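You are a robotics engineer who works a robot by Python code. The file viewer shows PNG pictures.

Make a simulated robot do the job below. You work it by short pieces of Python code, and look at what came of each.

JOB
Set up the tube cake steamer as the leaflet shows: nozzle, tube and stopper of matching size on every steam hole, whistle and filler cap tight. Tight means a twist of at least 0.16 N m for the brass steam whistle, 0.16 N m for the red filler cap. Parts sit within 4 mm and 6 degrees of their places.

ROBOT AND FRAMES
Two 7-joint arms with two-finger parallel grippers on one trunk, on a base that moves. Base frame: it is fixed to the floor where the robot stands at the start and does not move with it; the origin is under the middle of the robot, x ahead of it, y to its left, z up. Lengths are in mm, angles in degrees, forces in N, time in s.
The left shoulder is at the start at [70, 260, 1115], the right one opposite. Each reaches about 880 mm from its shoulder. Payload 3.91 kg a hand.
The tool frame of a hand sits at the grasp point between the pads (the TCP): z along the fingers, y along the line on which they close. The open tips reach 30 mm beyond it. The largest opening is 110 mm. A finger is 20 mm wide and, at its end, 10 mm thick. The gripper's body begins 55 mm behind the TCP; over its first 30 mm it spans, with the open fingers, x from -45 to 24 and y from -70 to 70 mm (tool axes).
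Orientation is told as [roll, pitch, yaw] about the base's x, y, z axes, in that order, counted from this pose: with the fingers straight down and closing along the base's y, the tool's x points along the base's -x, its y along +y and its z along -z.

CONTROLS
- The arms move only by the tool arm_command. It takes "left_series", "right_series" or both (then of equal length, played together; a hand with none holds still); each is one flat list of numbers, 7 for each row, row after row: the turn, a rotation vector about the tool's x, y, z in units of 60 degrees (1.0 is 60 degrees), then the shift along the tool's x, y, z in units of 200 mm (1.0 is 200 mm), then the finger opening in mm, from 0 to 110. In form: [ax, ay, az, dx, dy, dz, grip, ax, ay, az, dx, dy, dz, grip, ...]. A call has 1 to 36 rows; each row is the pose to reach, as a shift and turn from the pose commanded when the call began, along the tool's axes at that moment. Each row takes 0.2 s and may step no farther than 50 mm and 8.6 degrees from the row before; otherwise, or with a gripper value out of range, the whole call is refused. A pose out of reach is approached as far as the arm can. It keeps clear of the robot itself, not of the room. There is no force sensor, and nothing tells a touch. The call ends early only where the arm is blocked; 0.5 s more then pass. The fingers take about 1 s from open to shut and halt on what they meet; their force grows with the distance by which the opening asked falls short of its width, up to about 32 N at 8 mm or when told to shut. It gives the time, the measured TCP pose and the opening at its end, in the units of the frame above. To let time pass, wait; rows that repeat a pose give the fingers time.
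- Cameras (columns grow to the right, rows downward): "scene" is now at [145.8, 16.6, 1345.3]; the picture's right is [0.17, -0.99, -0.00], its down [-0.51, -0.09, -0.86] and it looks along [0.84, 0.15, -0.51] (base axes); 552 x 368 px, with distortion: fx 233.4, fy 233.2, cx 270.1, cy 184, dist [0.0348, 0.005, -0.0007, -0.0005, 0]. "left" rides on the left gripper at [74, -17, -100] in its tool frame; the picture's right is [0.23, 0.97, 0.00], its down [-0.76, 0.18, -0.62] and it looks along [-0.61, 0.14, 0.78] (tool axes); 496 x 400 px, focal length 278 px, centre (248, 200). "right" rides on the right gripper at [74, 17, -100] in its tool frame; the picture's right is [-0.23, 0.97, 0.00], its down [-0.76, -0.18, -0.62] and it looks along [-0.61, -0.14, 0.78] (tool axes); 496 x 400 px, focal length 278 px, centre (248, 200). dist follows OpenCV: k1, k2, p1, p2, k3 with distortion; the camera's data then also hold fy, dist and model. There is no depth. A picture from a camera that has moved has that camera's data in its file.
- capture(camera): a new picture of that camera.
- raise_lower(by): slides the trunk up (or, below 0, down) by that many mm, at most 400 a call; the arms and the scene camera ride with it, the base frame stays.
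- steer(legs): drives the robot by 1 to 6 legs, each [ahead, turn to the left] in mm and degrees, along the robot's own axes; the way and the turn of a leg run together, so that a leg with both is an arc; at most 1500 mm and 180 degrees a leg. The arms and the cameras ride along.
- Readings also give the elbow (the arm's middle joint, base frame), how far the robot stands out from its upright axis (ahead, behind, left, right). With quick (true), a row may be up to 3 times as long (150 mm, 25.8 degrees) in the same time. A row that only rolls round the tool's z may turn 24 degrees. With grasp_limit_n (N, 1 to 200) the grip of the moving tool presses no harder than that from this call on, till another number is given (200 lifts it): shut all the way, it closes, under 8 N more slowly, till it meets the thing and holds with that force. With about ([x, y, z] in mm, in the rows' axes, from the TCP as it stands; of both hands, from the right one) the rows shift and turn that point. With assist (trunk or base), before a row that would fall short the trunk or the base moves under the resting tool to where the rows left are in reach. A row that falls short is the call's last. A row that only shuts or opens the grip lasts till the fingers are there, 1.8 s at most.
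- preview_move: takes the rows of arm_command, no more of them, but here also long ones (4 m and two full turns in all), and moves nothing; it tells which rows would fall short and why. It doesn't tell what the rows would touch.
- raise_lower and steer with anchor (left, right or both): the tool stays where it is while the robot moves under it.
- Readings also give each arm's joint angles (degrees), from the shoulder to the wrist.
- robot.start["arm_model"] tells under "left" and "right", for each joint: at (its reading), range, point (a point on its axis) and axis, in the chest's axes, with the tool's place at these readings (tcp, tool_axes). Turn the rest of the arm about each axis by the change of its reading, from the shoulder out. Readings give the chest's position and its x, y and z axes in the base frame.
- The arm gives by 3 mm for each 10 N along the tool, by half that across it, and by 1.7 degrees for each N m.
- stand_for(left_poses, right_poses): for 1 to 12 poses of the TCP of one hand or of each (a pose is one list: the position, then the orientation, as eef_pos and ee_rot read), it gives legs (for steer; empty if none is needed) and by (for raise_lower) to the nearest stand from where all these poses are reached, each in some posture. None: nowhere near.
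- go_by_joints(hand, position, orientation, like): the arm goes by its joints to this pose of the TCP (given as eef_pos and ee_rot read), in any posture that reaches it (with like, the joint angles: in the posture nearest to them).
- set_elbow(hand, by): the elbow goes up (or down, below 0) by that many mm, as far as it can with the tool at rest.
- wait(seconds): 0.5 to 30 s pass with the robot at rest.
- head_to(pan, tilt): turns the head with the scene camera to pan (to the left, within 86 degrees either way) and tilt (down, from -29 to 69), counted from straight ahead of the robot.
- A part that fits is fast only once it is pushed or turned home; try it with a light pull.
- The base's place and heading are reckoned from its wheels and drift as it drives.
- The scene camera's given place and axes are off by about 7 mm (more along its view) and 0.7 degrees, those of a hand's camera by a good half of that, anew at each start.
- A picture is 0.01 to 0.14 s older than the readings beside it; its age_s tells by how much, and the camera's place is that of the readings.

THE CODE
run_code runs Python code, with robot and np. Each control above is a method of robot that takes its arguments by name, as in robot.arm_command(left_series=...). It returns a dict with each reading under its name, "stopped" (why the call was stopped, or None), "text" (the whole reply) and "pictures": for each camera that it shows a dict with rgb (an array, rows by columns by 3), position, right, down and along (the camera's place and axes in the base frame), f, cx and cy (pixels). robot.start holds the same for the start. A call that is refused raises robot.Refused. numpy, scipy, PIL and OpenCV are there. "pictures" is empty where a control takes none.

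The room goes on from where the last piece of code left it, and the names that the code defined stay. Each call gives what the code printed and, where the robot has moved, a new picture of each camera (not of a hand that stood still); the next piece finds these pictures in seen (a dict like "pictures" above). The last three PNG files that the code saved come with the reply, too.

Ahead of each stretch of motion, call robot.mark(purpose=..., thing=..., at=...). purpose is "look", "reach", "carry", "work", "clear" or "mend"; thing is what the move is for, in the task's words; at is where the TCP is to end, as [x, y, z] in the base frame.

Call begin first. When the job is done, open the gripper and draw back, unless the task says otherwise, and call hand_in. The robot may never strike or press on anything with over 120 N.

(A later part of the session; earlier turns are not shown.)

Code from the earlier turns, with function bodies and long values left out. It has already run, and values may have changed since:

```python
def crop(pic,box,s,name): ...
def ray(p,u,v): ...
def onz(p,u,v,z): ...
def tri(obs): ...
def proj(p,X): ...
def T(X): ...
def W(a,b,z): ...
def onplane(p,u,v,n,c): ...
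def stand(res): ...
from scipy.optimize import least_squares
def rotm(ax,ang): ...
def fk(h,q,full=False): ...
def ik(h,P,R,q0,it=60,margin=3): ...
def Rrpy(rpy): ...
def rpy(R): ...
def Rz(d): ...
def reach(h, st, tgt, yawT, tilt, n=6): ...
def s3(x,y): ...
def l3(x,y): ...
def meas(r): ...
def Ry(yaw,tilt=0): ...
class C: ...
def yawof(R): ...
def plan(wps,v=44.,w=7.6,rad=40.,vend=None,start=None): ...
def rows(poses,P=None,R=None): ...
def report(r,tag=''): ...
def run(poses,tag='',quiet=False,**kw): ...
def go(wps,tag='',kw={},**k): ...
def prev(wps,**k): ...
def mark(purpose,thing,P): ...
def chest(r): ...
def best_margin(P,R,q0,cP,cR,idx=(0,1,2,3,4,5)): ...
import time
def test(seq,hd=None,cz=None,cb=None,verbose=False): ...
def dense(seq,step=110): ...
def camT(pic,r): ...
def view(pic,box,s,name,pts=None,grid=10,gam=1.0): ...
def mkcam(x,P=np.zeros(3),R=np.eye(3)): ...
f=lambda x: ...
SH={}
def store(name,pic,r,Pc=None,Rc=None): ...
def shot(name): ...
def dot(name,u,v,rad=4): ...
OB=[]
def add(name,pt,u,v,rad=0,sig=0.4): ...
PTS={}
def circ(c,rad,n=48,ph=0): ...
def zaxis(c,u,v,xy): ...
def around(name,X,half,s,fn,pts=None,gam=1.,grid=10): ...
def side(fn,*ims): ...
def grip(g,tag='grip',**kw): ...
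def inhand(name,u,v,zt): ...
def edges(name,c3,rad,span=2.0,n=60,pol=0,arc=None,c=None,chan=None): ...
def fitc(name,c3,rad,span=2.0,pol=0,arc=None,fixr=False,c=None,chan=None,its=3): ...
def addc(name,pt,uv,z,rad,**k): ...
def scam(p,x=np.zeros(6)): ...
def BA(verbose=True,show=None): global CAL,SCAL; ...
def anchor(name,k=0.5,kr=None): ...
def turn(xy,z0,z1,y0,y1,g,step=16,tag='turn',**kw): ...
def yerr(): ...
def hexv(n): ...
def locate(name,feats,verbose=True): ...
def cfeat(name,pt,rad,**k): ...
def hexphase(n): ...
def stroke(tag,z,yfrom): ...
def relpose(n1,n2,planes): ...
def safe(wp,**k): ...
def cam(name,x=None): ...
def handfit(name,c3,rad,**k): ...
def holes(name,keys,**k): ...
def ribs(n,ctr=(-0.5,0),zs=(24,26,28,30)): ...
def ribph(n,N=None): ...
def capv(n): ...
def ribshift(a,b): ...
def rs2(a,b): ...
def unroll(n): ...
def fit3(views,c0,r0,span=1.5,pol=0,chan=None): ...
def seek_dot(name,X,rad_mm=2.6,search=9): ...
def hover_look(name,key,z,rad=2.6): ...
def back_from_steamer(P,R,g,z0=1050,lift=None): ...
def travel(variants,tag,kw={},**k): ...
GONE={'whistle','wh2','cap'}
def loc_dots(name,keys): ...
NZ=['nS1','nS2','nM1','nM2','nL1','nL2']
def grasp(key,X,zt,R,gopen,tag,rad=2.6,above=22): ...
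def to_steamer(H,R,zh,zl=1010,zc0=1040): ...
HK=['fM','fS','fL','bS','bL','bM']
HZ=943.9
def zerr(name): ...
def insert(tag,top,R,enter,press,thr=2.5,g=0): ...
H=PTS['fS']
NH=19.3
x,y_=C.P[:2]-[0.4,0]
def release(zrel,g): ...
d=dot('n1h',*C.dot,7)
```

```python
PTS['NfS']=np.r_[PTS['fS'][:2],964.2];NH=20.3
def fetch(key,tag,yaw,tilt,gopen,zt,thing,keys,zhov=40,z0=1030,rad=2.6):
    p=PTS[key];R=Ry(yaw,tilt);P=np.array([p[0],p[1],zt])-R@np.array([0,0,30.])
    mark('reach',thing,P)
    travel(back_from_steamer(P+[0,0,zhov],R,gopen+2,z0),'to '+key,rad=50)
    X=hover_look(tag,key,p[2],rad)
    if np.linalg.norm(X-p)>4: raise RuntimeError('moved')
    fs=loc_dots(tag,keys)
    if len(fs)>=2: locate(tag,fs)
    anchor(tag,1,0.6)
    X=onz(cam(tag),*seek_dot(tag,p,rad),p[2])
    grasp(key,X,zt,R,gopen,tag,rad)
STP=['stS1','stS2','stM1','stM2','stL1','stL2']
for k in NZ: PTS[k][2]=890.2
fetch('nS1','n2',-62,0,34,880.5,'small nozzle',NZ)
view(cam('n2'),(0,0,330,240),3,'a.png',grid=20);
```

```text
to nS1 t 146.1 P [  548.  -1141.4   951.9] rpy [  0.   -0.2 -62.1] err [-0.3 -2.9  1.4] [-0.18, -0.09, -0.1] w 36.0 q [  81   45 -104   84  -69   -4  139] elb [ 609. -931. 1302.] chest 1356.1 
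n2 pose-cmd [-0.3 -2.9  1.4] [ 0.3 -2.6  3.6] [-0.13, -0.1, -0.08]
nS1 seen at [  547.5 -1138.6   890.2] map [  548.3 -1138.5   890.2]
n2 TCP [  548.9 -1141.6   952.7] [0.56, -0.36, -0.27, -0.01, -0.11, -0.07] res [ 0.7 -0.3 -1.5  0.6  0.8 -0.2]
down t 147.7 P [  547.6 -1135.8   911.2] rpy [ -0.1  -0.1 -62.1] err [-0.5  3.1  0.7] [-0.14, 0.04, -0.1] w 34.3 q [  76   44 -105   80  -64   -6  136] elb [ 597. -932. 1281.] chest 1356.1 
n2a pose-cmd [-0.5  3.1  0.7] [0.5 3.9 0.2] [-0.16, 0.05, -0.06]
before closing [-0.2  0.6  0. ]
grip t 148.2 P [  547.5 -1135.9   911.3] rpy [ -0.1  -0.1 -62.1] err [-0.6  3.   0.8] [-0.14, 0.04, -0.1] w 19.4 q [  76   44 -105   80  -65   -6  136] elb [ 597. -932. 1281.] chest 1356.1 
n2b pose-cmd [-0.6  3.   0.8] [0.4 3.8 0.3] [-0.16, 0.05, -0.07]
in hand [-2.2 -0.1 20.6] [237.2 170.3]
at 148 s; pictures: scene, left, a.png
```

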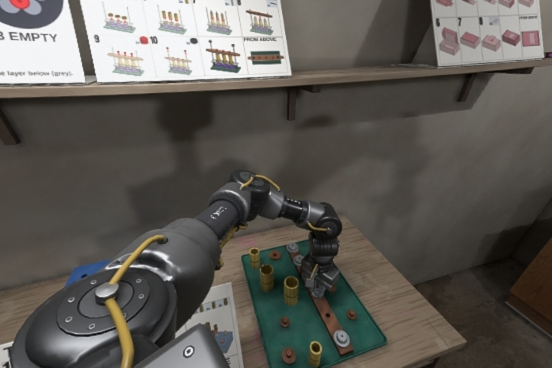

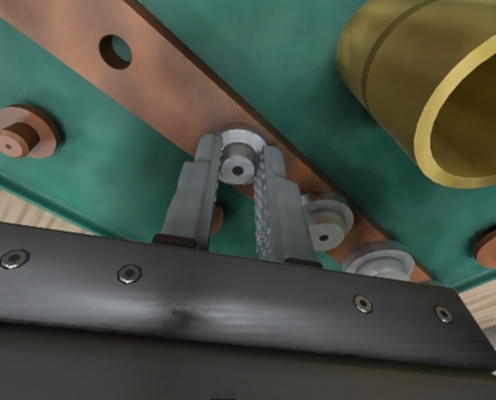

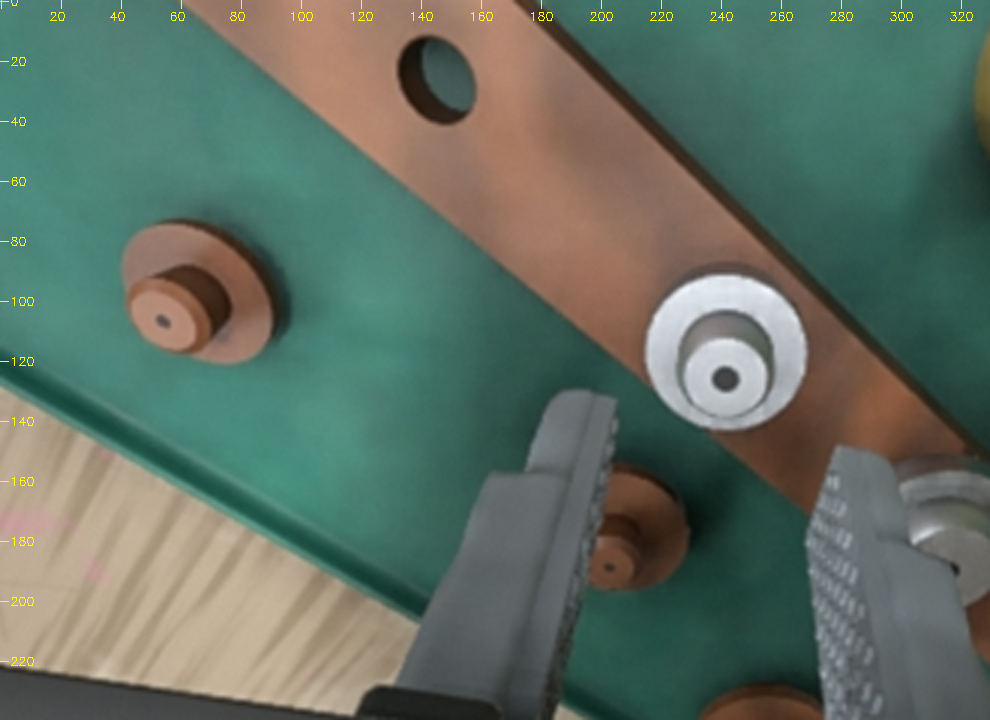

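```python
for n in ('n2','n2b'):
    c=cam(n);c3,r_,e,k=fitc(n,np.r_[PTS['nS2'][:2],870],7,pol=1,span=3);print(c3,r_,e,k,zaxis(c,*proj(c,c3),PTS['nS2']))
anchor('n2b',0.9,0.3)
H=PTS['bS'];R=Ry(-15)
mark('carry','small nozzle',(H[0],H[1],984))
travel(to_steamer(H+R@-C.off*[1,1,0],R,1050),'to bS',rad=55);shot('n2c')
print(dot('n2c',*C.dot,7)-C.dot)
fs=holes('n2c',['fM','fL','bS','bL','bM']);print(len(fs));locate('n2c',fs)
```

```text
[  476.1 -1136.2   870. ] 7.03954323382768 0.04122047341901691 60 [  476.1 -1136.1   870.5]
[  475.7 -1135.7   870. ] 7.06902277812472 0.027279198153763673 60 [  475.6 -1135.9   869.6]
to bS t 152.6 P [ 818.  -591.4 1049.3] rpy [  0.1  -0.  -15.2] err [-0.7  0.3 -0.7] [0.1, -0.03, -0.2] w 19.4 q [ 64 110 -94  72 -65  17 111] elb [ 602. -534. 1397.] chest 1354.8 
n2c pose-cmd [-0.7  0.3 -0.7] [-0.1 -0.6 -1.4] [0.1, 0.01, -0.13]
[0.2 0.5]
3
n2c TCP [ 818.9 -591.6 1048.9] [0.56, 0.27, -0.08, -0.05, -0.02, 0.09] res [ 0.   0.1  0.1  0.  -0.1 -0.1]
at 153 s; pictures: scene, left
```

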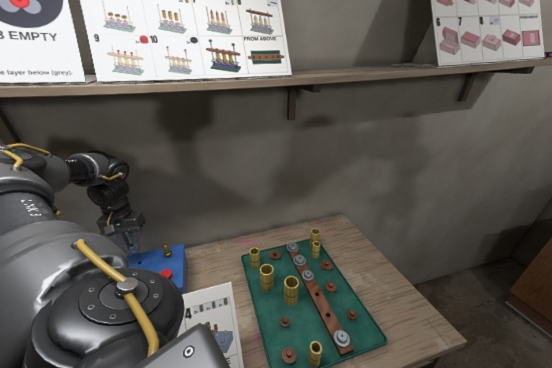

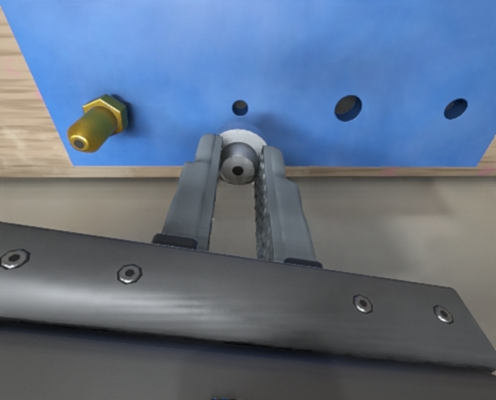

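```python
NH=20.2
def seat_nozzle(tag,hk,R,others,gopen,thing):
    anchor(tag+'c',0.5,0.4);H=PTS[hk]
    insert(tag,(H[0],H[1],HZ+NH),R,5,8)
    fs=holes(tag+'e',others)
    if fs: locate(tag+'e',fs)
    d=dot(tag+'e',*C.dot,7);top=zaxis(cam(tag+'e'),*d,H);print('slip',d-C.dot,'top',top)
    if SH[tag+'e']['P'][2]-C.seat[2]>2.2: raise RuntimeError('not home')
    mark('clear',thing,C.seat+[0,0,45])
    release(C.seat[2],gopen);shot(tag+'h')
    PTS['N'+hk]=np.r_[H[:2],HZ+NH]
seat_nozzle('n2','bS',Ry(-15),['bL','bM'],34,'small nozzle')
```

```text
enter t 154.5 P [ 816.7 -592.5  990. ] rpy [  0.1  -0.  -15.2] err [-2.1 -0.8  0.3] [0.1, -0.03, -0.2] w 19.4 q [  68  106 -109   70  -53   19  115] elb [ 614. -550. 1378.] chest 1354.8 
n2d pose-cmd [-2.1 -0.8  0.3] [-1.   0.6 -0.6] [0.08, 0.06, -0.17]
press t 155.4 P [ 817.2 -592.9  984.8] rpy [  0.1  -0.6 -14.9] err [-1.6 -1.2  8.1] [-0.06, -0.61, 0.1] w 19.4 q [  69  106 -111   69  -51   18  116] elb [ 613. -551. 1374.] chest 1356.0 
n2e pose-cmd [-1.6 -1.2  8.1] [-1.2 -0.1  8.4] [-0.01, -0.64, 0.13]
seat 984.7367663679297 at 984.9803503829362
n2e TCP [ 817.5 -592.   985.2] [0.17, 0.27, 0.25, 0.01, -0.0, -0.0] res [0. 0.]
slip [0.2 0.6] top [ 820.8 -592.6  963.7]
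release t 156.2 P [ 815.5 -591.7  985.2] rpy [ -0.1   0.  -14.7] err [-3.2 -0.  -0. ] [-0.1, 0.03, 0.3] w 34.1 q [  68  106 -110   70  -52   19  116] elb [ 611. -545. 1375.] chest 1354.7 
n2h pose-cmd [-3.2 -0.  -0. ] [-1.3 -0.   0.3] [-0.1, 0.06, 0.26]
at 156 s; pictures: scene, left
```

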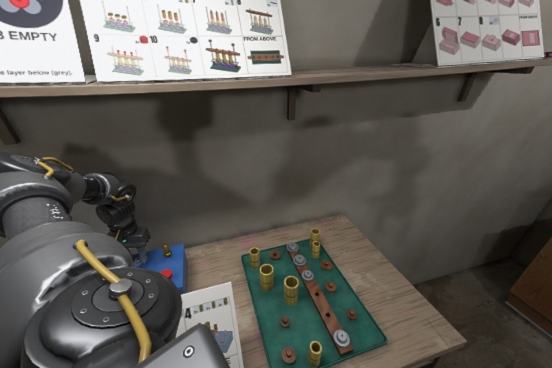

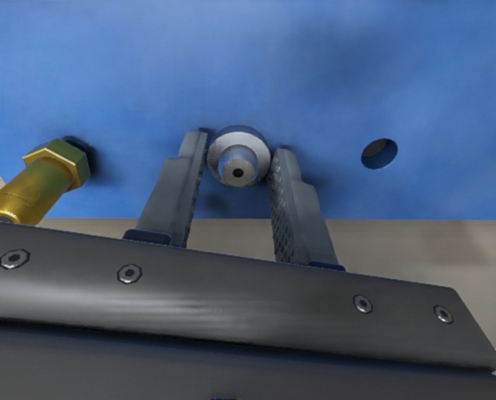

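```python
def fetch(key,tag,yaw,tilt,gopen,zt,thing,keys,zhov=40,z0=1030,rad=2.6):
    p=PTS[key];R=Ry(yaw,tilt);P=np.array([p[0],p[1],zt])-R@np.array([0,0,30.])
    mark('reach',thing,P)
    travel(back_from_steamer(P+[0,0,zhov],R,gopen+2,z0),'to '+key,rad=50,vend=9)
    X=hover_look(tag,key,p[2],rad)
    if np.linalg.norm(X-p)>4: raise RuntimeError('moved')
    anchor(tag,0.45,0.4)
    grasp(key,(X+p)/2,zt,R,gopen,tag,rad)
    anchor(tag+'b',0.3,0.2)
def carry_to(tag,hk,R,thing,keys,zh=1052):
    H=PTS[hk];Pq=H-R@C.off*[1,1,0]
    mark('carry',thing,(Pq[0],Pq[1],985))
    travel(to_steamer(Pq,R,zh),'to '+hk,rad=55,vend=9);shot(tag+'c')
    sl=dot(tag+'c',*C.dot,7)-C.dot;print('slip',sl)
    if np.abs(sl).max()>2: raise RuntimeError('slipped')
    fs=holes(tag+'c',keys)+loc_dots(tag+'c',[k for k in PTS if k[0]=='N']);print(len(fs))
    if fs:locate(tag+'c',fs)
fetch('nL2','n3',-80,0,50,880.5,'large nozzle',NZ)
carry_to('n3','fL',Ry(-5),'large nozzle',['fM','fL','bL','bM'],1060)
```

```text
to nL2 t 161.3 P [  403.8 -1137.1   951. ] rpy [  0.    0.  -79.9] err [-0.5 -3.3  0.5] [0.0, 0.0, 0.1] w 52.0 q [  84   33 -111  101  -67   -9  148] elb [ 561. -993. 1311.] chest 1356.8 
n3 pose-cmd [-0.5 -3.3  0.5] [ 0.9 -2.8  0.7] [0.0, 0.07, 0.11]
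nL2 seen at [  404.2 -1133.7   890.2] map [  404.3 -1133.8   890.2]
down t 162.8 P [  404.3 -1134.    912.2] rpy [  0.    0.1 -79.9] err [ 0.1 -0.3  1.7] [0.1, 0.02, 0.1] w 49.7 q [  80   32 -112   97  -64  -12  145] elb [ 556. -993. 1282.] chest 1356.8 
n3a pose-cmd [ 0.1 -0.3  1.7] [ 1.5 -1.   1.8] [0.09, 0.06, 0.05]
before closing [ 0.4 -0.3  0. ]
grip t 163.5 P [  404.2 -1134.2   912.2] rpy [  0.1   0.1 -79.9] err [-0.  -0.4  1.7] [0.12, -0.08, 0.1] w 27.1 q [  80   32 -112   97  -64  -12  145] elb [ 554. -992. 1284.] chest 1356.8 
n3b pose-cmd [-0.  -0.4  1.7] [ 1.5 -1.3  1.8] [0.11, -0.01, 0.06]
in hand [ 0.8  0.1 21.5] [238.8 164.5]
to fL t 169.1 P [ 731.3 -429.1 1058.9] rpy [ 0.2  0.  -5.2] err [-2.9 -0.2 -1.1] [0.2, -0.02, -0.2] w 27.1 q [  72  130 -108   76  -62   18  106] elb [ 509. -438. 1418.] chest 1357.6 
n3c pose-cmd [-2.9 -0.2 -1.1] [-0.5  1.3 -1.4] [0.15, 0.05, -0.09]
slip [-0.1  0.1]
6
n3c TCP [ 733.3 -427.5 1057.7] [0.81, 0.89, -1.05, -0.23, -0.04, -0.06] res [-0.2  0.1 -0.4 -0.2 -0.  -0.1  0.  -0.1  0.9  0.2 -0.3 -0. ]
at 169 s; pictures: scene, left
```

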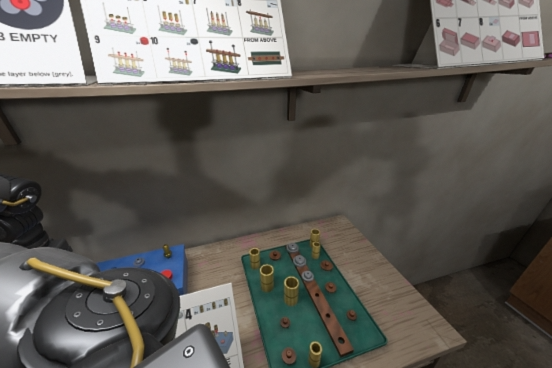

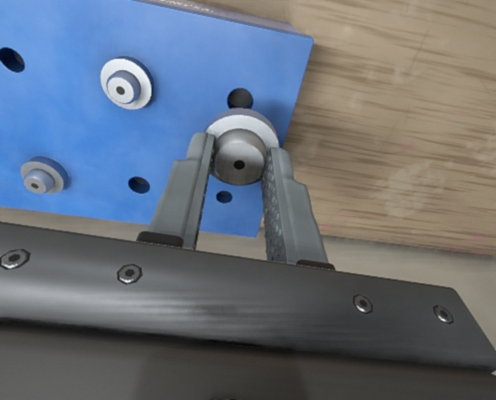

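```python
print('held flange',handfit('n3c',C.off+[0,0,11.2],21.2,span=4,arc=(-60,60)))
for k,vs in [('nM1',['L4','L5']),('nL1',['L4','w1']),('nM2',['L4','w1']),('nL2',['c1','n1'])]:
    for v in vs: print(k,v,fitc(v,np.r_[PTS[k][:2],879],23,span=4.5,pol=-1))
for k,vs in [('stS1',['w2','w5','n2']),('stM1',['w1','c1']),('stL1',['w1','L4']),('stM2',['L4','L5']),('stL2',['c1']),('stS2',['c1','c3'])]:
    for v in vs: print(k,v,fitc(v,np.r_[PTS[k][:2],868],20,span=7,pol=-1,chan=[1,-1,0]))
```

```text
held flange (array([ 0.8,  0.1, 32.7]), np.float64(21.25932621812561), 0.03856855401956061, 60)
nM1 L4 (array([  764.4, -1145.8,   879. ]), np.float64(25.354138122015193), 0.17609370700578708, 22)
nM1 L5 (array([  764.7, -1145.8,   879. ]), np.float64(25.508139942547288), 0.1930296874456232, 17)
nL1 L4 (array([  692.6, -1143.3,   879. ]), np.float64(25.39358155937787), 0.280259045219136, 30)
nL1 w1 (array([  692.2, -1143.4,   879. ]), np.float64(25.17452887503453), 0.07672550678156576, 52)
nM2 L4 (array([  620.4, -1140.9,   879. ]), np.float64(21.464542840687326), 0.2130649871323378, 41)
nM2 w1 (array([  620.3, -1141. ,   879. ]), np.float64(21.228673781128748), 0.07625428319493821, 60)
nL2 c1 (array([  404.3, -1133.7,   879. ]), np.float64(21.354282452861376), 0.07927347706227117, 50)
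nL2 n1 (array([  404.3, -1133.8,   879. ]), np.float64(21.167657094619592), 0.04463371063935284, 54)
stS1 w2 (array([  455.9, -1207.2,   868. ]), np.float64(15.152584335283535), 0.0684006513894877, 60)
stS1 w5 (array([  456. , -1206.6,   868. ]), np.float64(15.230912846568737), 0.14146344227693142, 58)
stS1 n2 (array([  456.1, -1206.6,   868. ]), np.float64(15.120618173011042), 0.08717525140964177, 40)
stM1 w1 (array([  560.4, -1199. ,   868. ]), np.float64(19.458363445927393), 0.17943694531662047, 58)
stM1 c1 (array([  561. , -1198.1,   868. ]), np.float64(19.170491971850275), 0.09229651804427519, 36)
stL1 w1 (array([  646. , -1235.4,   868. ]), np.float64(23.575443080476173), 0.3379874319914187, 29)
stL1 L4 (array([  646.4, -1235.7,   868. ]), np.float64(23.897115777709164), 0.32864214734134833, 14)
stM2 L4 (array([  760.7, -1068.5,   868. ]), np.float64(23.43311020713806), 0.20079975797171556, 24)
stM2 L5 (array([  760.4, -1068.5,   868. ]), np.float64(23.390452957576432), 0.15646344183018712, 21)
stL2 c1 (array([ 421.2, -981.6,  868. ]), np.float64(19.192250907165764), 0.10156391692162714, 60)
stS2 c1 (array([  503.9, -1005.4,   868. ]), np.float64(15.157008446199752), 0.03391774632457789, 38)
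stS2 c3 (array([  503.8, -1005.7,   868. ]), np.float64(15.138897821454341), 0.0300803912389771, 43)
at 169 s; pictures: none, as the robot has not moved
```

```python
H=PTS['bM'];R=Ry(0);Pq=H-R@C.off*[1,1,0]
wp=[((Pq[0],Pq[1],1056),R,0)]
if safe(wp+[((Pq[0],Pq[1],977),R,0)]):
    anchor('n3c',0.3,0.3)
    mark('carry','medium nozzle',(Pq[0],Pq[1],985))
    go(wp,'to bM',vend=9);shot('n3c')
    fs=holes('n3c',['bL','bM'])+loc_dots('n3c',['NbS','NfS']);print(len(fs));locate('n3c',fs)
    seat_nozzle('n3','bM',R,['bL'],42,'medium nozzle')
```

```text
7 left hand would fall short: row 7 (row 7: joint 3 at its end (1 is at the shoulder); short by 4.0 mm and 0.0 degrees; another posture of the arm reaches the last pose; with assist the robot looks for a place from which the rows are in reach)
at 169 s; pictures: scene
```

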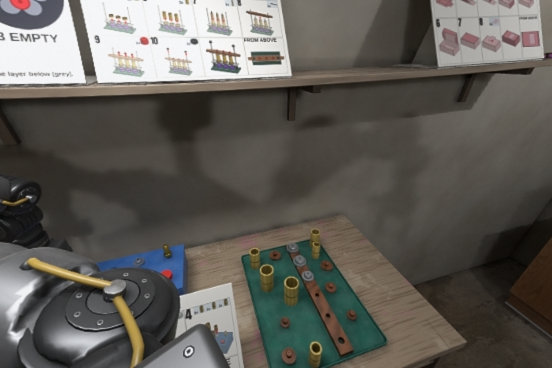

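```python
H=PTS['fM'];R=Ry(-15);Pq=H-R@C.off*[1,1,0]
wp=[((Pq[0],Pq[1],1056),R,0)]
if safe(wp+[((Pq[0],Pq[1],977),R,0)]):
    anchor('n3c',0.3,0.3)
    mark('carry','medium nozzle',(Pq[0],Pq[1],985))
    go(wp,'to fM',vend=9);shot('n3c')
    fs=holes('n3c',['fM','fL','bL','bM'])+loc_dots('n3c',['NbS','NfS']);print(len(fs));locate('n3c',fs)
    seat_nozzle('n3','fM',R,['fL','bM'],42,'medium nozzle')
```

```text
to fM t 171.0 P [ 726.7 -587.9 1054.9] rpy [ -0.3   0.2 -14.6] err [-1.   0.8 -1.1] [-0.24, 0.27, 0.4] w 27.1 q [ 72 123 -97  98 -66   7 122] elb [ 542. -467. 1411.] chest 1359.6 
n3c pose-cmd [-1.   0.8 -1.1] [ 0.6  1.6 -0.4] [-0.29, 0.29, 0.36]
6
n3c TCP [ 727.2 -586.8 1055.8] [-0.36, 0.67, 0.49, -0.07, 0.0, -0.05] res [ 0.1  0.3 -0.3 -0.1  0.  -0.   0.2 -0.1 -0.6 -0.1  0.6 -0. ]
enter t 173.1 P [ 726.  -589.   991.5] rpy [  0.1   0.1 -15.1] err [-1.8 -0.2  0.9] [0.12, 0.07, -0.1] w 27.1 q [  78  119 -111   94  -58    4  121] elb [ 558. -479. 1380.] chest 1355.8 
n3d pose-cmd [-1.8 -0.2  0.9] [-0.5  0.2  0.5] [0.18, 0.1, -0.08]
press t 174.0 P [ 727.  -589.5  984.9] rpy [  0.3  -0.3 -15.1] err [-0.7 -0.7  7.3] [0.21, -0.37, -0.1] w 27.1 q [  78  118 -113   93  -57    4  121] elb [ 561. -481. 1373.] chest 1356.6 
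n3e pose-cmd [-0.7 -0.7  7.3] [ 1.  -0.1  7.8] [0.24, -0.36, -0.1]
seat 985.5548957014412 at 985.1351901288067
n3e TCP [ 727.5 -588.8  985.1] [-0.39, 0.39, -0.06, 0.0, 0.01, 0.04] res [ 0. -0.]
slip [ 0. -0.] top [ 727.  -588.3  963.4]
release t 175.0 P [ 726.8 -589.6  985.2] rpy [ -0.2  -0.3 -15.1] err [-0.9 -0.9 -0.9] [-0.27, -0.24, -0.1] w 41.7 q [  78  119 -112   94  -57    4  121] elb [ 560. -479. 1377.] chest 1356.0 
n3h pose-cmd [-0.9 -0.9 -0.9] [ 0.4 -0.2  0.3] [-0.26, -0.14, -0.06]
at 175 s; pictures: scene, left
```

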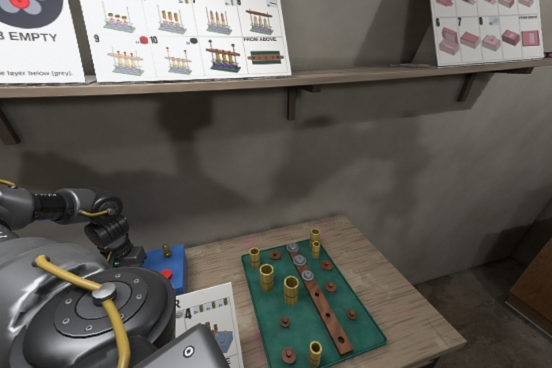

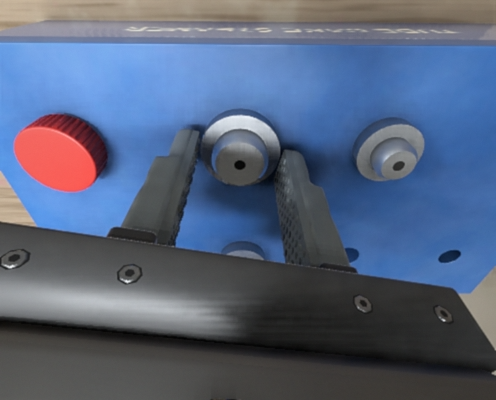

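```python
fetch('nM2','n4',-52,10,42,882,'medium nozzle',NZ)
assert 25<C.r['left_width']<30
carry_to('n4','bM',Ry(12,10),'medium nozzle',['fL','bL','bM'],1056)
```

```text
to nM2 t 179.0 P [  615.2 -1139.1   952.1] rpy [  0.2 -10.1 -52.1] err [-1.9 -2.3  0.6] [0.04, -0.22, -0.07] w 43.7 q [ 73  52 -91  83 -68 -16 137] elb [ 626. -882. 1280.] chest 1355.8 
n4 pose-cmd [-1.9 -2.3  0.6] [-1.7 -2.   1.5] [0.08, -0.18, 0.0]
nM2 seen at [  621.1 -1141.9   890.2] map [  620.3 -1140.9   890.2]
down t 180.5 P [  618.6 -1135.8   910.1] rpy [ -0.2 -10.3 -51.8] err [ 1.1  1.5 -1.4] [-0.36, -0.03, 0.16] w 42.0 q [ 70  51 -93  78 -61 -16 134] elb [ 620. -884. 1260.] chest 1354.2 
n4a pose-cmd [ 1.1  1.5 -1.4] [ 2.1  1.1 -0.5] [-0.32, 0.03, 0.13]
before closing [0.9 0.9 0. ]
grip t 181.5 P [  617.6 -1137.6   911.7] rpy [  0.1 -10.2 -51.9] err [ 0.1 -0.3  0.2] [-0.1, -0.2, 0.12] w 26.9 q [ 70  50 -93  78 -62 -16 134] elb [ 619. -885. 1264.] chest 1354.3 
n4b pose-cmd [ 0.1 -0.3  0.2] [0.7 1.4 1.1] [-0.05, -0.15, 0.12]
in hand [-0.9 -0.  21.7] [237.8 167.1]
to bM t 186.7 P [ 823.7 -432.4 1054.7] rpy [  0.2 -10.1  11.8] err [ 1.2  1.1 -1.3] [0.21, -0.06, -0.17] w 26.9 q [  72  121 -108   62  -55   18  121] elb [ 553. -472. 1393.] chest 1353.5 
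n4c pose-cmd [ 1.2  1.1 -1.3] [1.9 1.3 1.1] [0.16, -0.02, -0.15]
slip [ 0.1 -0. ]
2
n4c TCP [ 824.4 -432.5 1055.6] [0.32, -0.24, -0.27, -0.02, -0.01, 0.05] res [ 0.   0.1 -0.  -0.1]
at 187 s; pictures: scene, left
```

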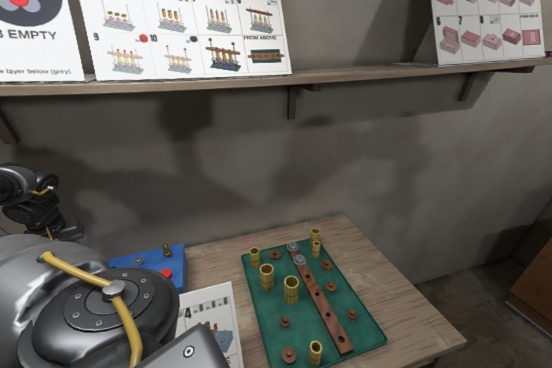

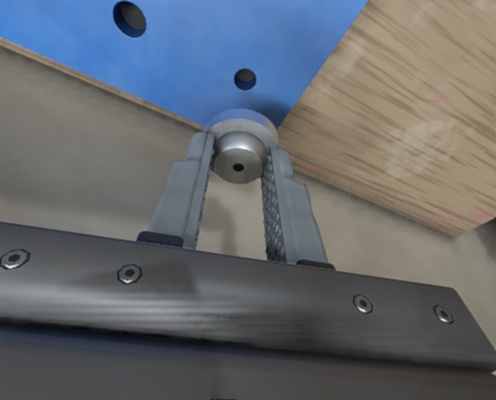

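```python
def upright(name,rf):
    c=cam(name);s=SH[name];P=s['P']+s.get('D',np.zeros(6))[:3];X=P+s['R']@C.off;X=onz(c,*dot(name,*C.dot,7),X[2])
    yw=yawof(s['R']);c3,r_,e,n=fitc(name,X-[0,0,11.2],rf,span=2.5,arc=(yw+180-65,yw+180+65),fixr=True);print('flange-dot',c3-X,e,n);return np.linalg.norm((c3-X)[:2])
assert upright('n4c',21.2)<0.7
seat_nozzle('n4','bM',Ry(12,10),['bL'],42,'medium nozzle')
```

```text
flange-dot [  0.3   0.2 -11.2] 0.07810461127050772 54
enter t 188.7 P [ 821.5 -433.2  989.2] rpy [-0.3 -9.7 11.8] err [-1.   0.3 -1.1] [-0.35, 0.23, -0.25] w 26.9 q [  84  118 -123   57  -49   17  121] elb [ 563. -479. 1352.] chest 1353.5 
n4d pose-cmd [-1.   0.3 -1.1] [ 1.  -0.8 -1.5] [-0.32, 0.24, -0.2]
press t 189.6 P [ 822.  -435.2  985.7] rpy [ -0.1 -10.6  12. ] err [-0.5 -1.8  8.4] [0.03, -0.61, -0.02] w 27.0 q [  86  118 -125   56  -48   17  121] elb [ 559. -481. 1345.] chest 1352.8 
n4e pose-cmd [-0.5 -1.8  8.4] [ 0.5 -0.   9.4] [-0.03, -0.55, -0.01]
seat 985.3263631457215 at 986.2313065162338
n4e TCP [ 822.7 -433.6  986.1] [0.16, 0.72, -0.16, 0.02, -0.0, 0.01] res [0. 0.]
slip [0.1 0. ] top [ 827.2 -432.7  965.2]
release t 190.5 P [ 822.6 -435.3  985. ] rpy [-0.3 -9.9 12. ] err [ 0.1 -1.9 -0.8] [-0.31, 0.04, -0.05] w 41.8 q [  86  118 -124   57  -48   17  121] elb [ 563. -482. 1349.] chest 1353.4 
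n4h pose-cmd [ 0.1 -1.9 -0.8] [ 2.  -0.2  0.1] [-0.33, 0.05, -0.02]
at 191 s; pictures: scene, left
```

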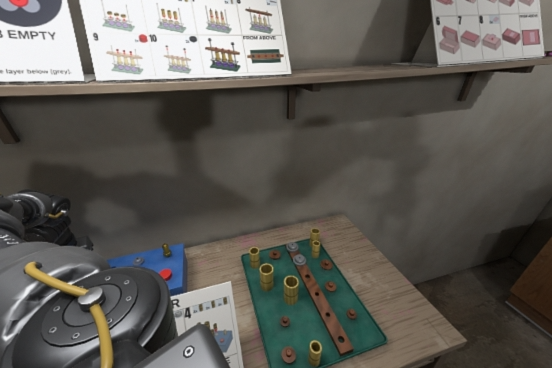

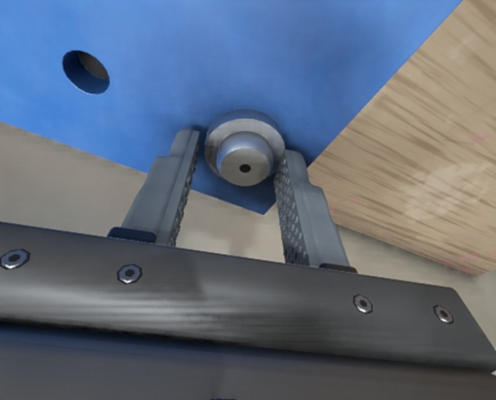

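```python
fetch('nL1','n5',-45,0,50,880.7,'large nozzle',NZ)
assert 33<C.r['left_width']<38
carry_to('n5','fL',Ry(-5),'large nozzle',['fL','bL'],1058)
assert upright('n5c',25.2)<0.7
seat_nozzle('n5','fL',Ry(-5),['bL'],50,'large nozzle')
```

```text
to nL1 t 195.7 P [  690.7 -1144.6   950.9] rpy [ -0.3  -0.1 -45. ] err [-1.8 -1.3  0.2] [-0.28, 0.14, -0.0] w 51.9 q [  80   42 -106   48  -67   10  125] elb [ 597. -943. 1299.] chest 1361.6 
n5 pose-cmd [-1.8 -1.3  0.2] [-0.9 -1.1  1.2] [-0.27, 0.17, 0.05]
nL1 seen at [  691.8 -1142.5   890.2] map [  692.5 -1143.3   890.2]
down t 197.1 P [  691.6 -1145.4   912. ] rpy [  0.1   0.1 -44.8] err [-0.5 -2.5  1.3] [0.14, 0.0, 0.2] w 49.9 q [  75   38 -108   40  -64   12  123] elb [ 580. -957. 1270.] chest 1361.6 
n5a pose-cmd [-0.5 -2.5  1.3] [ 1.1 -0.6  1.1] [0.14, -0.01, 0.18]
before closing [-0.5 -1.6  0. ]
grip t 198.1 P [  692.  -1145.4   911.9] rpy [  0.1   0.  -44.8] err [-0.2 -2.5  1.2] [0.07, -0.07, 0.2] w 35.2 q [  75   38 -108   40  -64   12  123] elb [ 580. -957. 1272.] chest 1361.6 
n5b pose-cmd [-0.2 -2.5  1.2] [ 1.4 -0.6  1.1] [0.09, -0.05, 0.18]
in hand [ 0.8  0.  21.3] [238.7 164.7]
to fL t 203.2 P [ 736.  -428.4 1055.9] rpy [ 0.1  0.  -5.1] err [ 1.9  0.5 -2.1] [0.1, -0.01, -0.1] w 35.2 q [  69  129 -109   76  -58   20  107] elb [ 513. -445. 1424.] chest 1356.4 
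n5c pose-cmd [ 1.9  0.5 -2.1] [ 0.9  0.6 -2.1] [0.08, -0.01, -0.04]
slip [0.  0.3]
5
n5c TCP [ 736.2 -427.4 1055.4] [0.66, 0.86, -0.51, -0.16, -0.18, -0.12] res [-0.2 -0.6  0.2  0.1  0.8  0.2 -0.4  0.2 -0.6  0.1]
flange-dot [ -0.2   0.  -11.2] 0.04416146931449205 60
enter t 205.1 P [ 735.1 -429.8  990.4] rpy [ 0.1  0.  -5.1] err [ 1. -1.  0.] [0.1, -0.01, -0.1] w 35.2 q [  79  125 -121   72  -53   18  107] elb [ 528. -450. 1377.] chest 1356.4 
n5d pose-cmd [ 1. -1.  0.] [ 1.6 -0.6  0.8] [0.05, 0.04, -0.06]
press t 206.0 P [ 733.4 -429.4  986. ] rpy [ 0.1 -0.3 -5. ] err [-0.7 -0.5  8.6] [0.07, -0.31, 0.0] w 35.2 q [  80  125 -123   71  -52   17  107] elb [ 528. -450. 1374.] chest 1356.9 
n5e pose-cmd [-0.7 -0.5  8.6] [ 1.2 -1.3  8.3] [0.08, -0.28, 0.07]
seat 985.3848297097675 at 985.8424137359773
slip [0.1 0.2] top [ 733.4 -429.6  965.1]
release t 207.1 P [ 733.5 -428.8  986.1] rpy [ 0.1 -0.3 -5. ] err [-0.6  0.   0.2] [0.07, -0.31, 0.0] w 50.3 q [  80  126 -122   72  -52   17  107] elb [ 529. -448. 1376.] chest 1357.2 
n5h pose-cmd [-0.6  0.   0.2] [1.6 1.5 1.2] [0.07, -0.22, 0.04]
at 207 s; pictures: scene, left
```

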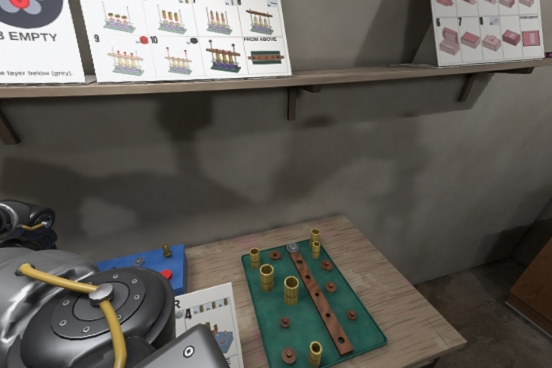

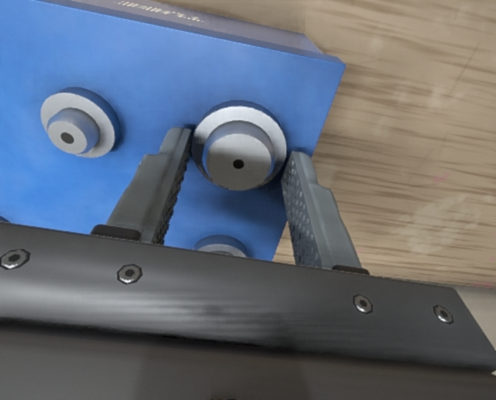

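```python
PTS['nM1']=np.array([764.4,-1145.8,890.2])
fetch('nM1','n6',-40,12,50,882.4,'large nozzle',NZ)
assert 33<C.r['left_width']<38
carry_to('n6','bL',Ry(5,12),'large nozzle',['bL'],1052)
assert upright('n6c',25.2)<0.7
seat_nozzle('n6','bL',Ry(5,12),[],50,'large nozzle')
```

```text
to nM1 t 211.9 P [  760.2 -1143.9   954. ] rpy [ -0.2 -12.1 -39.8] err [ 0.6 -2.1  2.3] [-0.21, 0.05, 0.16] w 52.3 q [ 72  48 -86  44 -64  -7 116] elb [ 614. -909. 1279.] chest 1361.5 
n6 pose-cmd [ 0.6 -2.1  2.3] [ 2.2 -1.6  3.7] [-0.13, 0.05, 0.15]
nM1 seen at [  765.6 -1146.4   890.2] map [  764.4 -1145.8   890.2]
down t 213.5 P [  758.4 -1141.8   911.7] rpy [ -0.3 -12.  -39.8] err [-1.8  0.3 -0. ] [-0.23, 0.19, 0.14] w 50.2 q [ 68  44 -86  37 -59  -5 113] elb [ 599. -919. 1254.] chest 1361.5 
n6a pose-cmd [-1.8  0.3 -0. ] [-0.3  0.1  0.3] [-0.16, 0.15, 0.16]
before closing [-0.9  0.1  0. ]
grip t 214.3 P [  757.8 -1141.8   911.4] rpy [ -0.2 -12.  -39.8] err [-2.4  0.3 -0.3] [-0.15, 0.13, 0.16] w 35.2 q [ 68  44 -86  37 -59  -5 114] elb [ 599. -919. 1254.] chest 1361.5 
n6b pose-cmd [-2.4  0.3 -0.3] [-0.6 -0.2  0.5] [-0.12, 0.11, 0.17]
in hand [-1.7  0.  22.5] [237.6 167.7]
to bL t 219.0 P [ 818.1 -512.5 1053.6] rpy [ -0.1 -12.    4.9] err [0.4 0.4 1.6] [-0.1, -0.01, -0.12] w 35.2 q [  65  121 -105   79  -46   11  131] elb [ 553. -481. 1427.] chest 1363.4 
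n6c pose-cmd [0.4 0.4 1.6] [1.3 0.3 1.3] [-0.12, 0.01, -0.12]
slip [ 0.  -0.1]
3
n6c TCP [ 819.4 -512.3 1052.3] [0.83, 0.29, -1.11, -0.04, -0.0, -0.03] res [ 0.6  0.  -0.2  0.1 -0.4 -0.1]
flange-dot [  0.2   0.1 -11.2] 0.05569113983534635 56
enter t 221.0 P [ 816.8 -513.6  990.9] rpy [ -0.1 -12.    4.9] err [-0.9 -0.7  0.2] [-0.1, -0.01, -0.12] w 35.2 q [  73  116 -120   75  -38   10  132] elb [ 569. -492. 1388.] chest 1363.4 
n6d pose-cmd [-0.9 -0.7  0.2] [ 0.7  0.7 -1. ] [-0.09, 0.04, -0.07]
press t 222.0 P [ 816.7 -514.1  985.3] rpy [ -0.1 -12.7   5.1] err [-0.9 -1.2  7.6] [-0.04, -0.71, 0.08] w 35.2 q [  75  116 -122   75  -37    9  132] elb [ 570. -492. 1382.] chest 1363.0 
n6e pose-cmd [-0.9 -1.2  7.6] [0.4 0.  8.9] [-0.13, -0.63, 0.09]
seat 985.7143755986139 at 985.965581658374
slip [ 0. -0.] top [ 824.1 -512.9  964.3]
release t 222.8 P [ 816.6 -514.2  985.6] rpy [ -0.1 -12.2   5. ] err [-1.  -1.3 -0.6] [-0.08, -0.21, -0.02] w 50.1 q [  74  116 -121   75  -38    9  132] elb [ 573. -493. 1382.] chest 1362.8 
n6h pose-cmd [-1.  -1.3 -0.6] [ 0.3 -0.5  0.6] [-0.01, -0.2, 0.02]
at 223 s; pictures: scene, left
```

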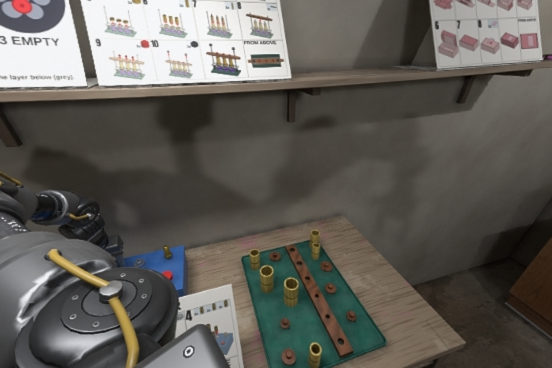

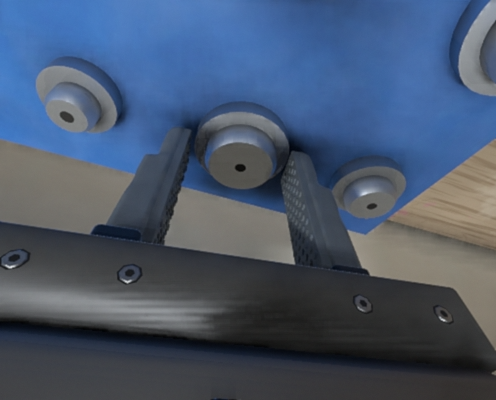

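```python
ZM=856.
YEL=[.7,.3,-.7]
def rim(name,X,rin,span=2.5,**k): return fitc(name,X,rin,span=span,pol=1,chan=[.7,.7,0],**k)
for k,rin,vs in [('tL2',18.7,['c1','n2b','n2a','n1','n4','c3']),('tS2',10.7,['c1']),('tS1',10.6,['w1','n5','n6','n4']),('tM1',14.6,['w1','n5','n6','n6a'])]:
    for v in vs:
        u=proj(cam(v),PTS[k])
        if -20<u[0]<520 and -20<u[1]<260:
            c3,r_,e,n=rim(v,PTS[k],rin,span=3.5);print(k,v,c3,round(r_,2),round(e,2),n,u)
            if n>=25 and not any(o[0]==v and o[1]==k for o in OB): OB.append((v,k,proj(cam(v),c3),0.4))
for tl in (22,26,30,35):
    R=Ry(-46,tl);P=np.array([772,-1250,915.])
    print(tl,safe(back_from_steamer(P+[0,0,50],R,50,1030)[0]+[(P,R,50)],rad=50))
side('a.png',view(cam('n5'),(0,0,496,280),1.4,None,grid=0),view(cam('n6'),(0,0,496,280),1.4,None,grid=0))
```

```text
tL2 c1 [  572.9 -1055.    937.5] 19.03 0.04 60 [403.2  64.6]
tL2 n2b [  573.9 -1053.1   937.5] 19.38 0.04 26 [499.5 119.2]
tL2 n2a [  573.7 -1053.2   937.5] 19.37 0.03 27 [498.9 119.5]
tS2 c1 [  390.9 -1042.4   918.4] 10.66 0.06 60 [ 98.  176.1]
tS1 w1 [  713.1 -1223.8   917.8] 10.63 0.09 58 [436.5 173.3]
tS1 n5 [  712.3 -1223.9   917.8] 10.79 0.07 27 [157.7 233.2]
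tS1 n6 [  713.6 -1225.9   917.8] 10.94 0.04 60 [ 61.8 123.7]
tM1 w1 [  771.3 -1249.7   925.3] 14.77 0.13 48 [460.3 210.9]
tM1 n6 [  771.3 -1255.1   925.3] 15.27 0.07 31 [109.9 210.3]
24 left hand would fall short: row 24 (row 24: joint 3 at its end (1 is at the shoulder); short by 10.0 mm and 0.0 degrees; another posture of the arm reaches the last pose; with assist the robot looks for a place from which the rows are in reach)
22 False
26 True
30 True
35 True
at 223 s; pictures: scene, a.png
```

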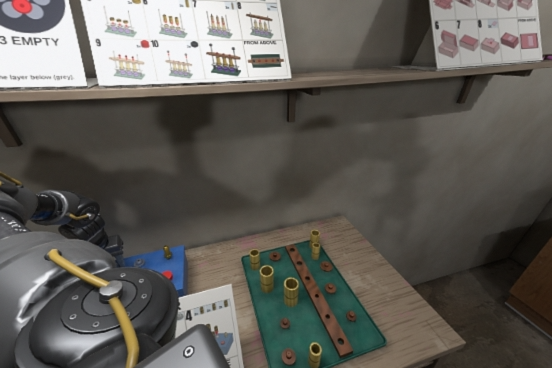

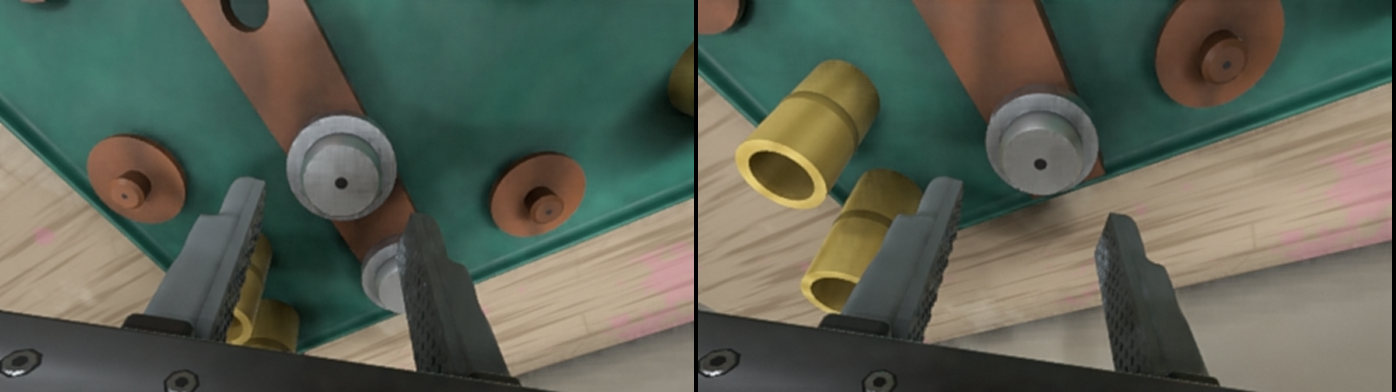

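```python
def addauto(name,keys):
    for k in keys:
        if any(o[0]==name and o[1]==k for o in OB): continue
        X=PTS[k];u,v=proj(cam(name),X)
        if v>215+u/496*60: continue
        d=seek_dot(name,X,2.4 if k[0] in 'nN' else 1.4,search=6)
        if d is not None and np.linalg.norm(d-[u,v])<6: OB.append((name,k,d,0.4));print(name,k,d,d-[u,v])
OB[:]=[o for o in OB if o[0]!='n2a']
OB.append(('n5','stM2',dot('n5',391,151,3),0.4));OB.append(('n6','stM2',dot('n6',377.5,46.3,5),0.4))
addauto('n5',['nL1','stL1']);addauto('n6',['nM1']);addauto('n2b',['stS1','nM2']);addauto('n2',['stS1','nS1','stM1']);addauto('c3',['stS2'])
t0=time.time();BA(show=['tL2','tS1','tM1','tS2']+STP+NZ);print(time.time()-t0)
```

```text
n5 nL1 [243.5 130.5] [ 0.5 -1.4]
n5 stL1 [ 88.4 139.8] [ 3.1 -0.3]
n6 nM1 [244.1 116.9] [0. 2.]
n2b stS1 [  8.  146.2] [-0.7 -0.9]
n2b nM2 [323.3 237.4] [ 0.4 -0.2]
n2 stS1 [ 53.9 106.7] [-0.1 -0.2]
n2 nS1 [241.4 126. ] [-0.7  0.3]
n2 stM1 [202.7 188.8] [-0.8  0.2]
c3 stS2 [199.8  42.5] [0.3 1. ]
  scene stS1 [0.5 0.1]
  scene stM2 [-0.2 -0.5]
  scene [ 825.5 -682.5  999.1] [-0.6 -0.6]
CAL [-0.61, 4.15, 2.18, -0.37, -0.18, -0.02] +- [0.35, 0.27, 0.65, 0.07, 0.08, 0.09] SCAL [ 8.2 -0.5 -0.7  0.7 -0.  -0.2] fing [-0.2  1.2] chi 98 184
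nL1 [  692.3 -1143.2   890.4] [0.6 0.4 0.9]
nL2 [  404.2 -1133.8   890.5] [0.5 0.7 1.1]
nM1 [  764.4 -1145.5   890.8] [1.  0.6 1.6]
nM2 [  620.2 -1140.8   890.6] [0.4 0.3 0.8]
nS1 [  548.2 -1138.4   890.6] [0.3 0.3 0.8]
nS2 [  476.2 -1136.1   890.7] [0.3 0.4 0.9]
stL1 [  647.2 -1235.6   881.7] [0.5 0.5 1. ]
stL2 [ 419.8 -981.5  880.7] [0.7 0.5 1.5]
stM1 [  561.2 -1199.2   881.6] [0.4 0.4 0.8]
stM2 [  762.9 -1067.7   879.5] [1.4 0.6 2.3]
stS1 [  455.9 -1207.2   881.9] [0.3 0.4 0.9]
stS2 [  503.8 -1005.4   883.1] [0.4 0.4 2.2]
tL2 [  572.  -1054.1   939.6] [0.4 0.4 0.8]
tM1 [  767.1 -1248.3   929.2] [0.8 0.8 1. ]
tS1 [  712.3 -1223.5   919.1] [0.5 0.5 0.9]
tS2 [  390.9 -1042.3   918.7] [0.6 0.5 1. ]
4.6636693477630615
at 223 s; pictures: none, as the robot has not moved
```

```python
TI={'S':10.6,'M':14.6,'L':18.7};TO={k:v+4 for k,v in TI.items()};TT={'S':919.,'M':929.1,'L':939.4}
PTS['tM2']=np.array([747,-980,929.1]);PTS['tL1']=np.array([643,-994,939.4])
for k in NZ: GONE.add(k)
def tubeP(X,R): return np.array([X[0],X[1],X[2]-20])-R@np.array([0,0,12.])
def find_rim(name,X,sz,span=4):
    c=cam(name);best=None
    for dx,dy in [(0,0),(4,0),(-4,0),(0,4),(0,-4)]:
        c3,r_,e,n=rim(name,np.array(X)+[dx,dy,0],TI[sz],span=span-1)
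        if abs(r_-TI[sz])<0.9 and (best is None or n>best[3]): best=(c3,r_,e,n)
        if best and best[3]>=45:break
    return best
def hover_tube(key,sz,tag,yaw,tilt,z0):
    p=np.r_[PTS[key][:2],TT[sz]];R=Ry(yaw,tilt);P=tubeP(p,R);g=2*TO[sz]+20
    mark('reach',{'S':'small','M':'medium','L':'large'}[sz]+' tube',P)
    travel(back_from_steamer(P+[0,0,56],R,g,z0),'to '+key,rad=50,vend=9);shot(tag)
    b=find_rim(tag,p,sz);print(key,b,'map',p)
    if b is None or b[3]<25: raise RuntimeError('tube not found')
    anchor(tag,0.45,0.4);return b[0],R
X,R=hover_tube('tM1','M','u1',-46,29,1030)
around('u1',X,80,5,'a.png',[circ(X,14.6),circ(np.r_[X[:2],ZM],18.6)]);
```

```text
to tM1 t 227.9 P [  762.2 -1245.5   975.5] rpy [  0.1 -29.  -46.3] err [-0.8 -1.4 -0.1] [0.06, -0.06, -0.25] w 56.9 q [ 71  42 -81  42 -49 -17 108] elb [ 590. -940. 1271.] chest 1359.9 
u1 pose-cmd [-0.8 -1.4 -0.1] [-0.5 -0.7  0.4] [0.1, -0.04, -0.25]
tM1 (array([  767.4, -1248.9,   929.1]), np.float64(14.849317083596588), 0.03648538841138116, 60) map [  767.1 -1248.3   929.1]
at 228 s; pictures: scene, left, a.png
```

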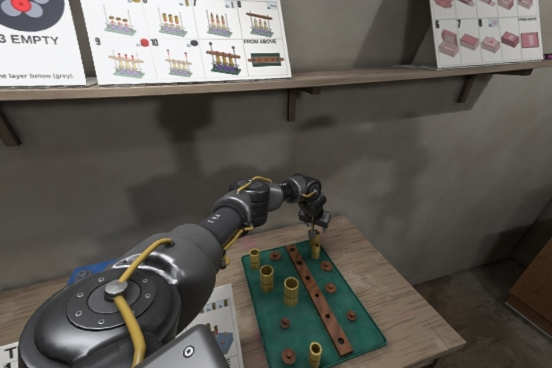

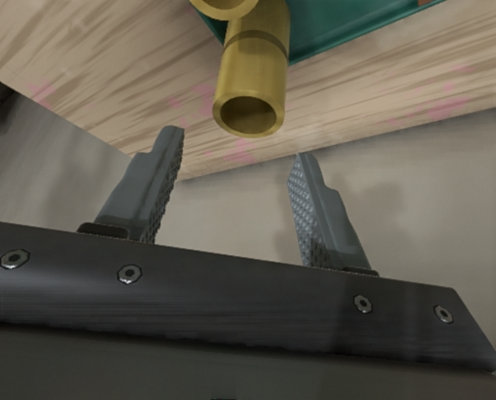

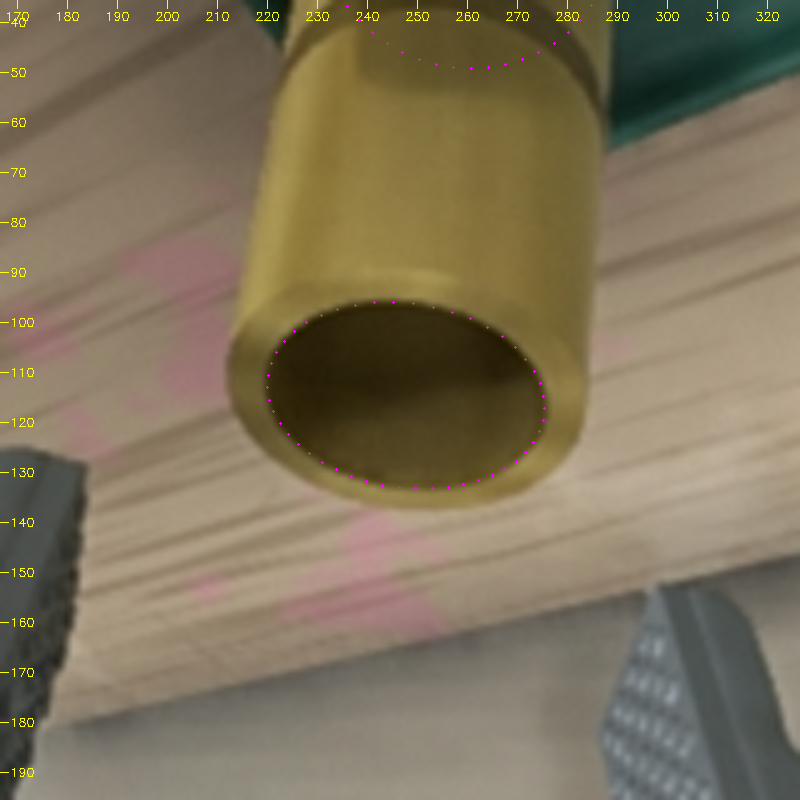

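```python
def rim3(name,X0,sz,sig=(0.9,0.9,0.7)):
    """rim centre from its edge points, with priors on place and radius"""
    c=cam(name);b=find_rim(name,X0,sz)
    if b is None: raise RuntimeError('no rim')
    E=edges(name,b[0],b[1],1.2,pol=1,chan=[.7,.7,0]);r0=TI[sz]+0.08
    def f(x):
        Q=np.array([onz(c,u,v,x[2])[:2] for u,v,_ in E]);e=np.linalg.norm(Q-x[:2],axis=1)-x[3]
        e=np.tanh(e/0.4)*0.4
        return np.r_[e/0.15,(x[:3]-X0)/np.array(sig),(x[3]-r0)/0.12]
    s=least_squares(f,np.r_[b[0],b[1]]);return s.x[:3],s.x[3],b
def grasp_tube(key,sz,tag,X,R):
    p=np.r_[(X[:2]+PTS[key][:2])/2 if np.linalg.norm(X[:2]-PTS[key][:2])<2 else X[:2],TT[sz]];P=tubeP(p,R);g=2*TO[sz]+18
    go([(P+[0,0,30],R,g),(P,R,g)],'down',vend=6,rad=10);shot(tag+'a')
    Y,r_,b=rim3(tag+'a',p,sz);print('before closing',Y-p,r_,b[3])
    if np.linalg.norm(b[0]-p)>4 or b[3]<25: raise RuntimeError('not centred')
    grip(0);shot(tag+'b')
    Y2,r_,b=rim3(tag+'b',Y,sz,sig=(1.5,1.5,0.7));s=SH[tag+'b']
    C.off=s['R'].T@(Y2-s['P']);C.up=s['R'].T@np.array([0,0,1.]);print('in hand',C.off,r_,b[3],'w',C.r['left_width'])
    GONE.add(key);anchor(tag+'b',0.3,0.2)
    assert abs(C.r['left_width']-(2*TO[sz]-1))<2.5
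grasp_tube('tM1','M','u1',X,R)
c=cam('u1b');X=SH['u1b']['P']+SH['u1b']['R']@C.off
view(c,(150,20,330,250),4,'a.png',proj(c,np.vstack([circ(X,14.6),circ(X,18.6),circ(np.r_[X[:2],ZM],18.6)])));
```

```text
down t 229.2 P [  761.3 -1243.9   919.3] rpy [  0.2 -28.9 -46.2] err [-1.9  0.5 -0.3] [0.19, -0.06, -0.1] w 54.9 q [ 66  36 -82  30 -42 -12 103] elb [ 563. -961. 1233.] chest 1359.9 
u1a pose-cmd [-1.9  0.5 -0.3] [-0.8  0.7  0.3] [0.15, -0.05, -0.14]
before closing [0.1 0.8 0.9] 14.770476760552683 55
grip t 230.2 P [  761.9 -1242.6   919.4] rpy [  0.2 -28.9 -46.2] err [-1.3  1.8 -0.2] [0.19, -0.06, -0.1] w 36.1 q [ 66  36 -82  30 -42 -12 103] elb [ 567. -958. 1233.] chest 1359.8 
u1b pose-cmd [-1.3  1.8 -0.2] [-0.1  1.5  2.5] [0.24, -0.04, -0.13]
in hand [-11.2   0.1  -5.8] 14.749006734005622 56 w 36.1
at 230 s; pictures: scene, left, a.png
```

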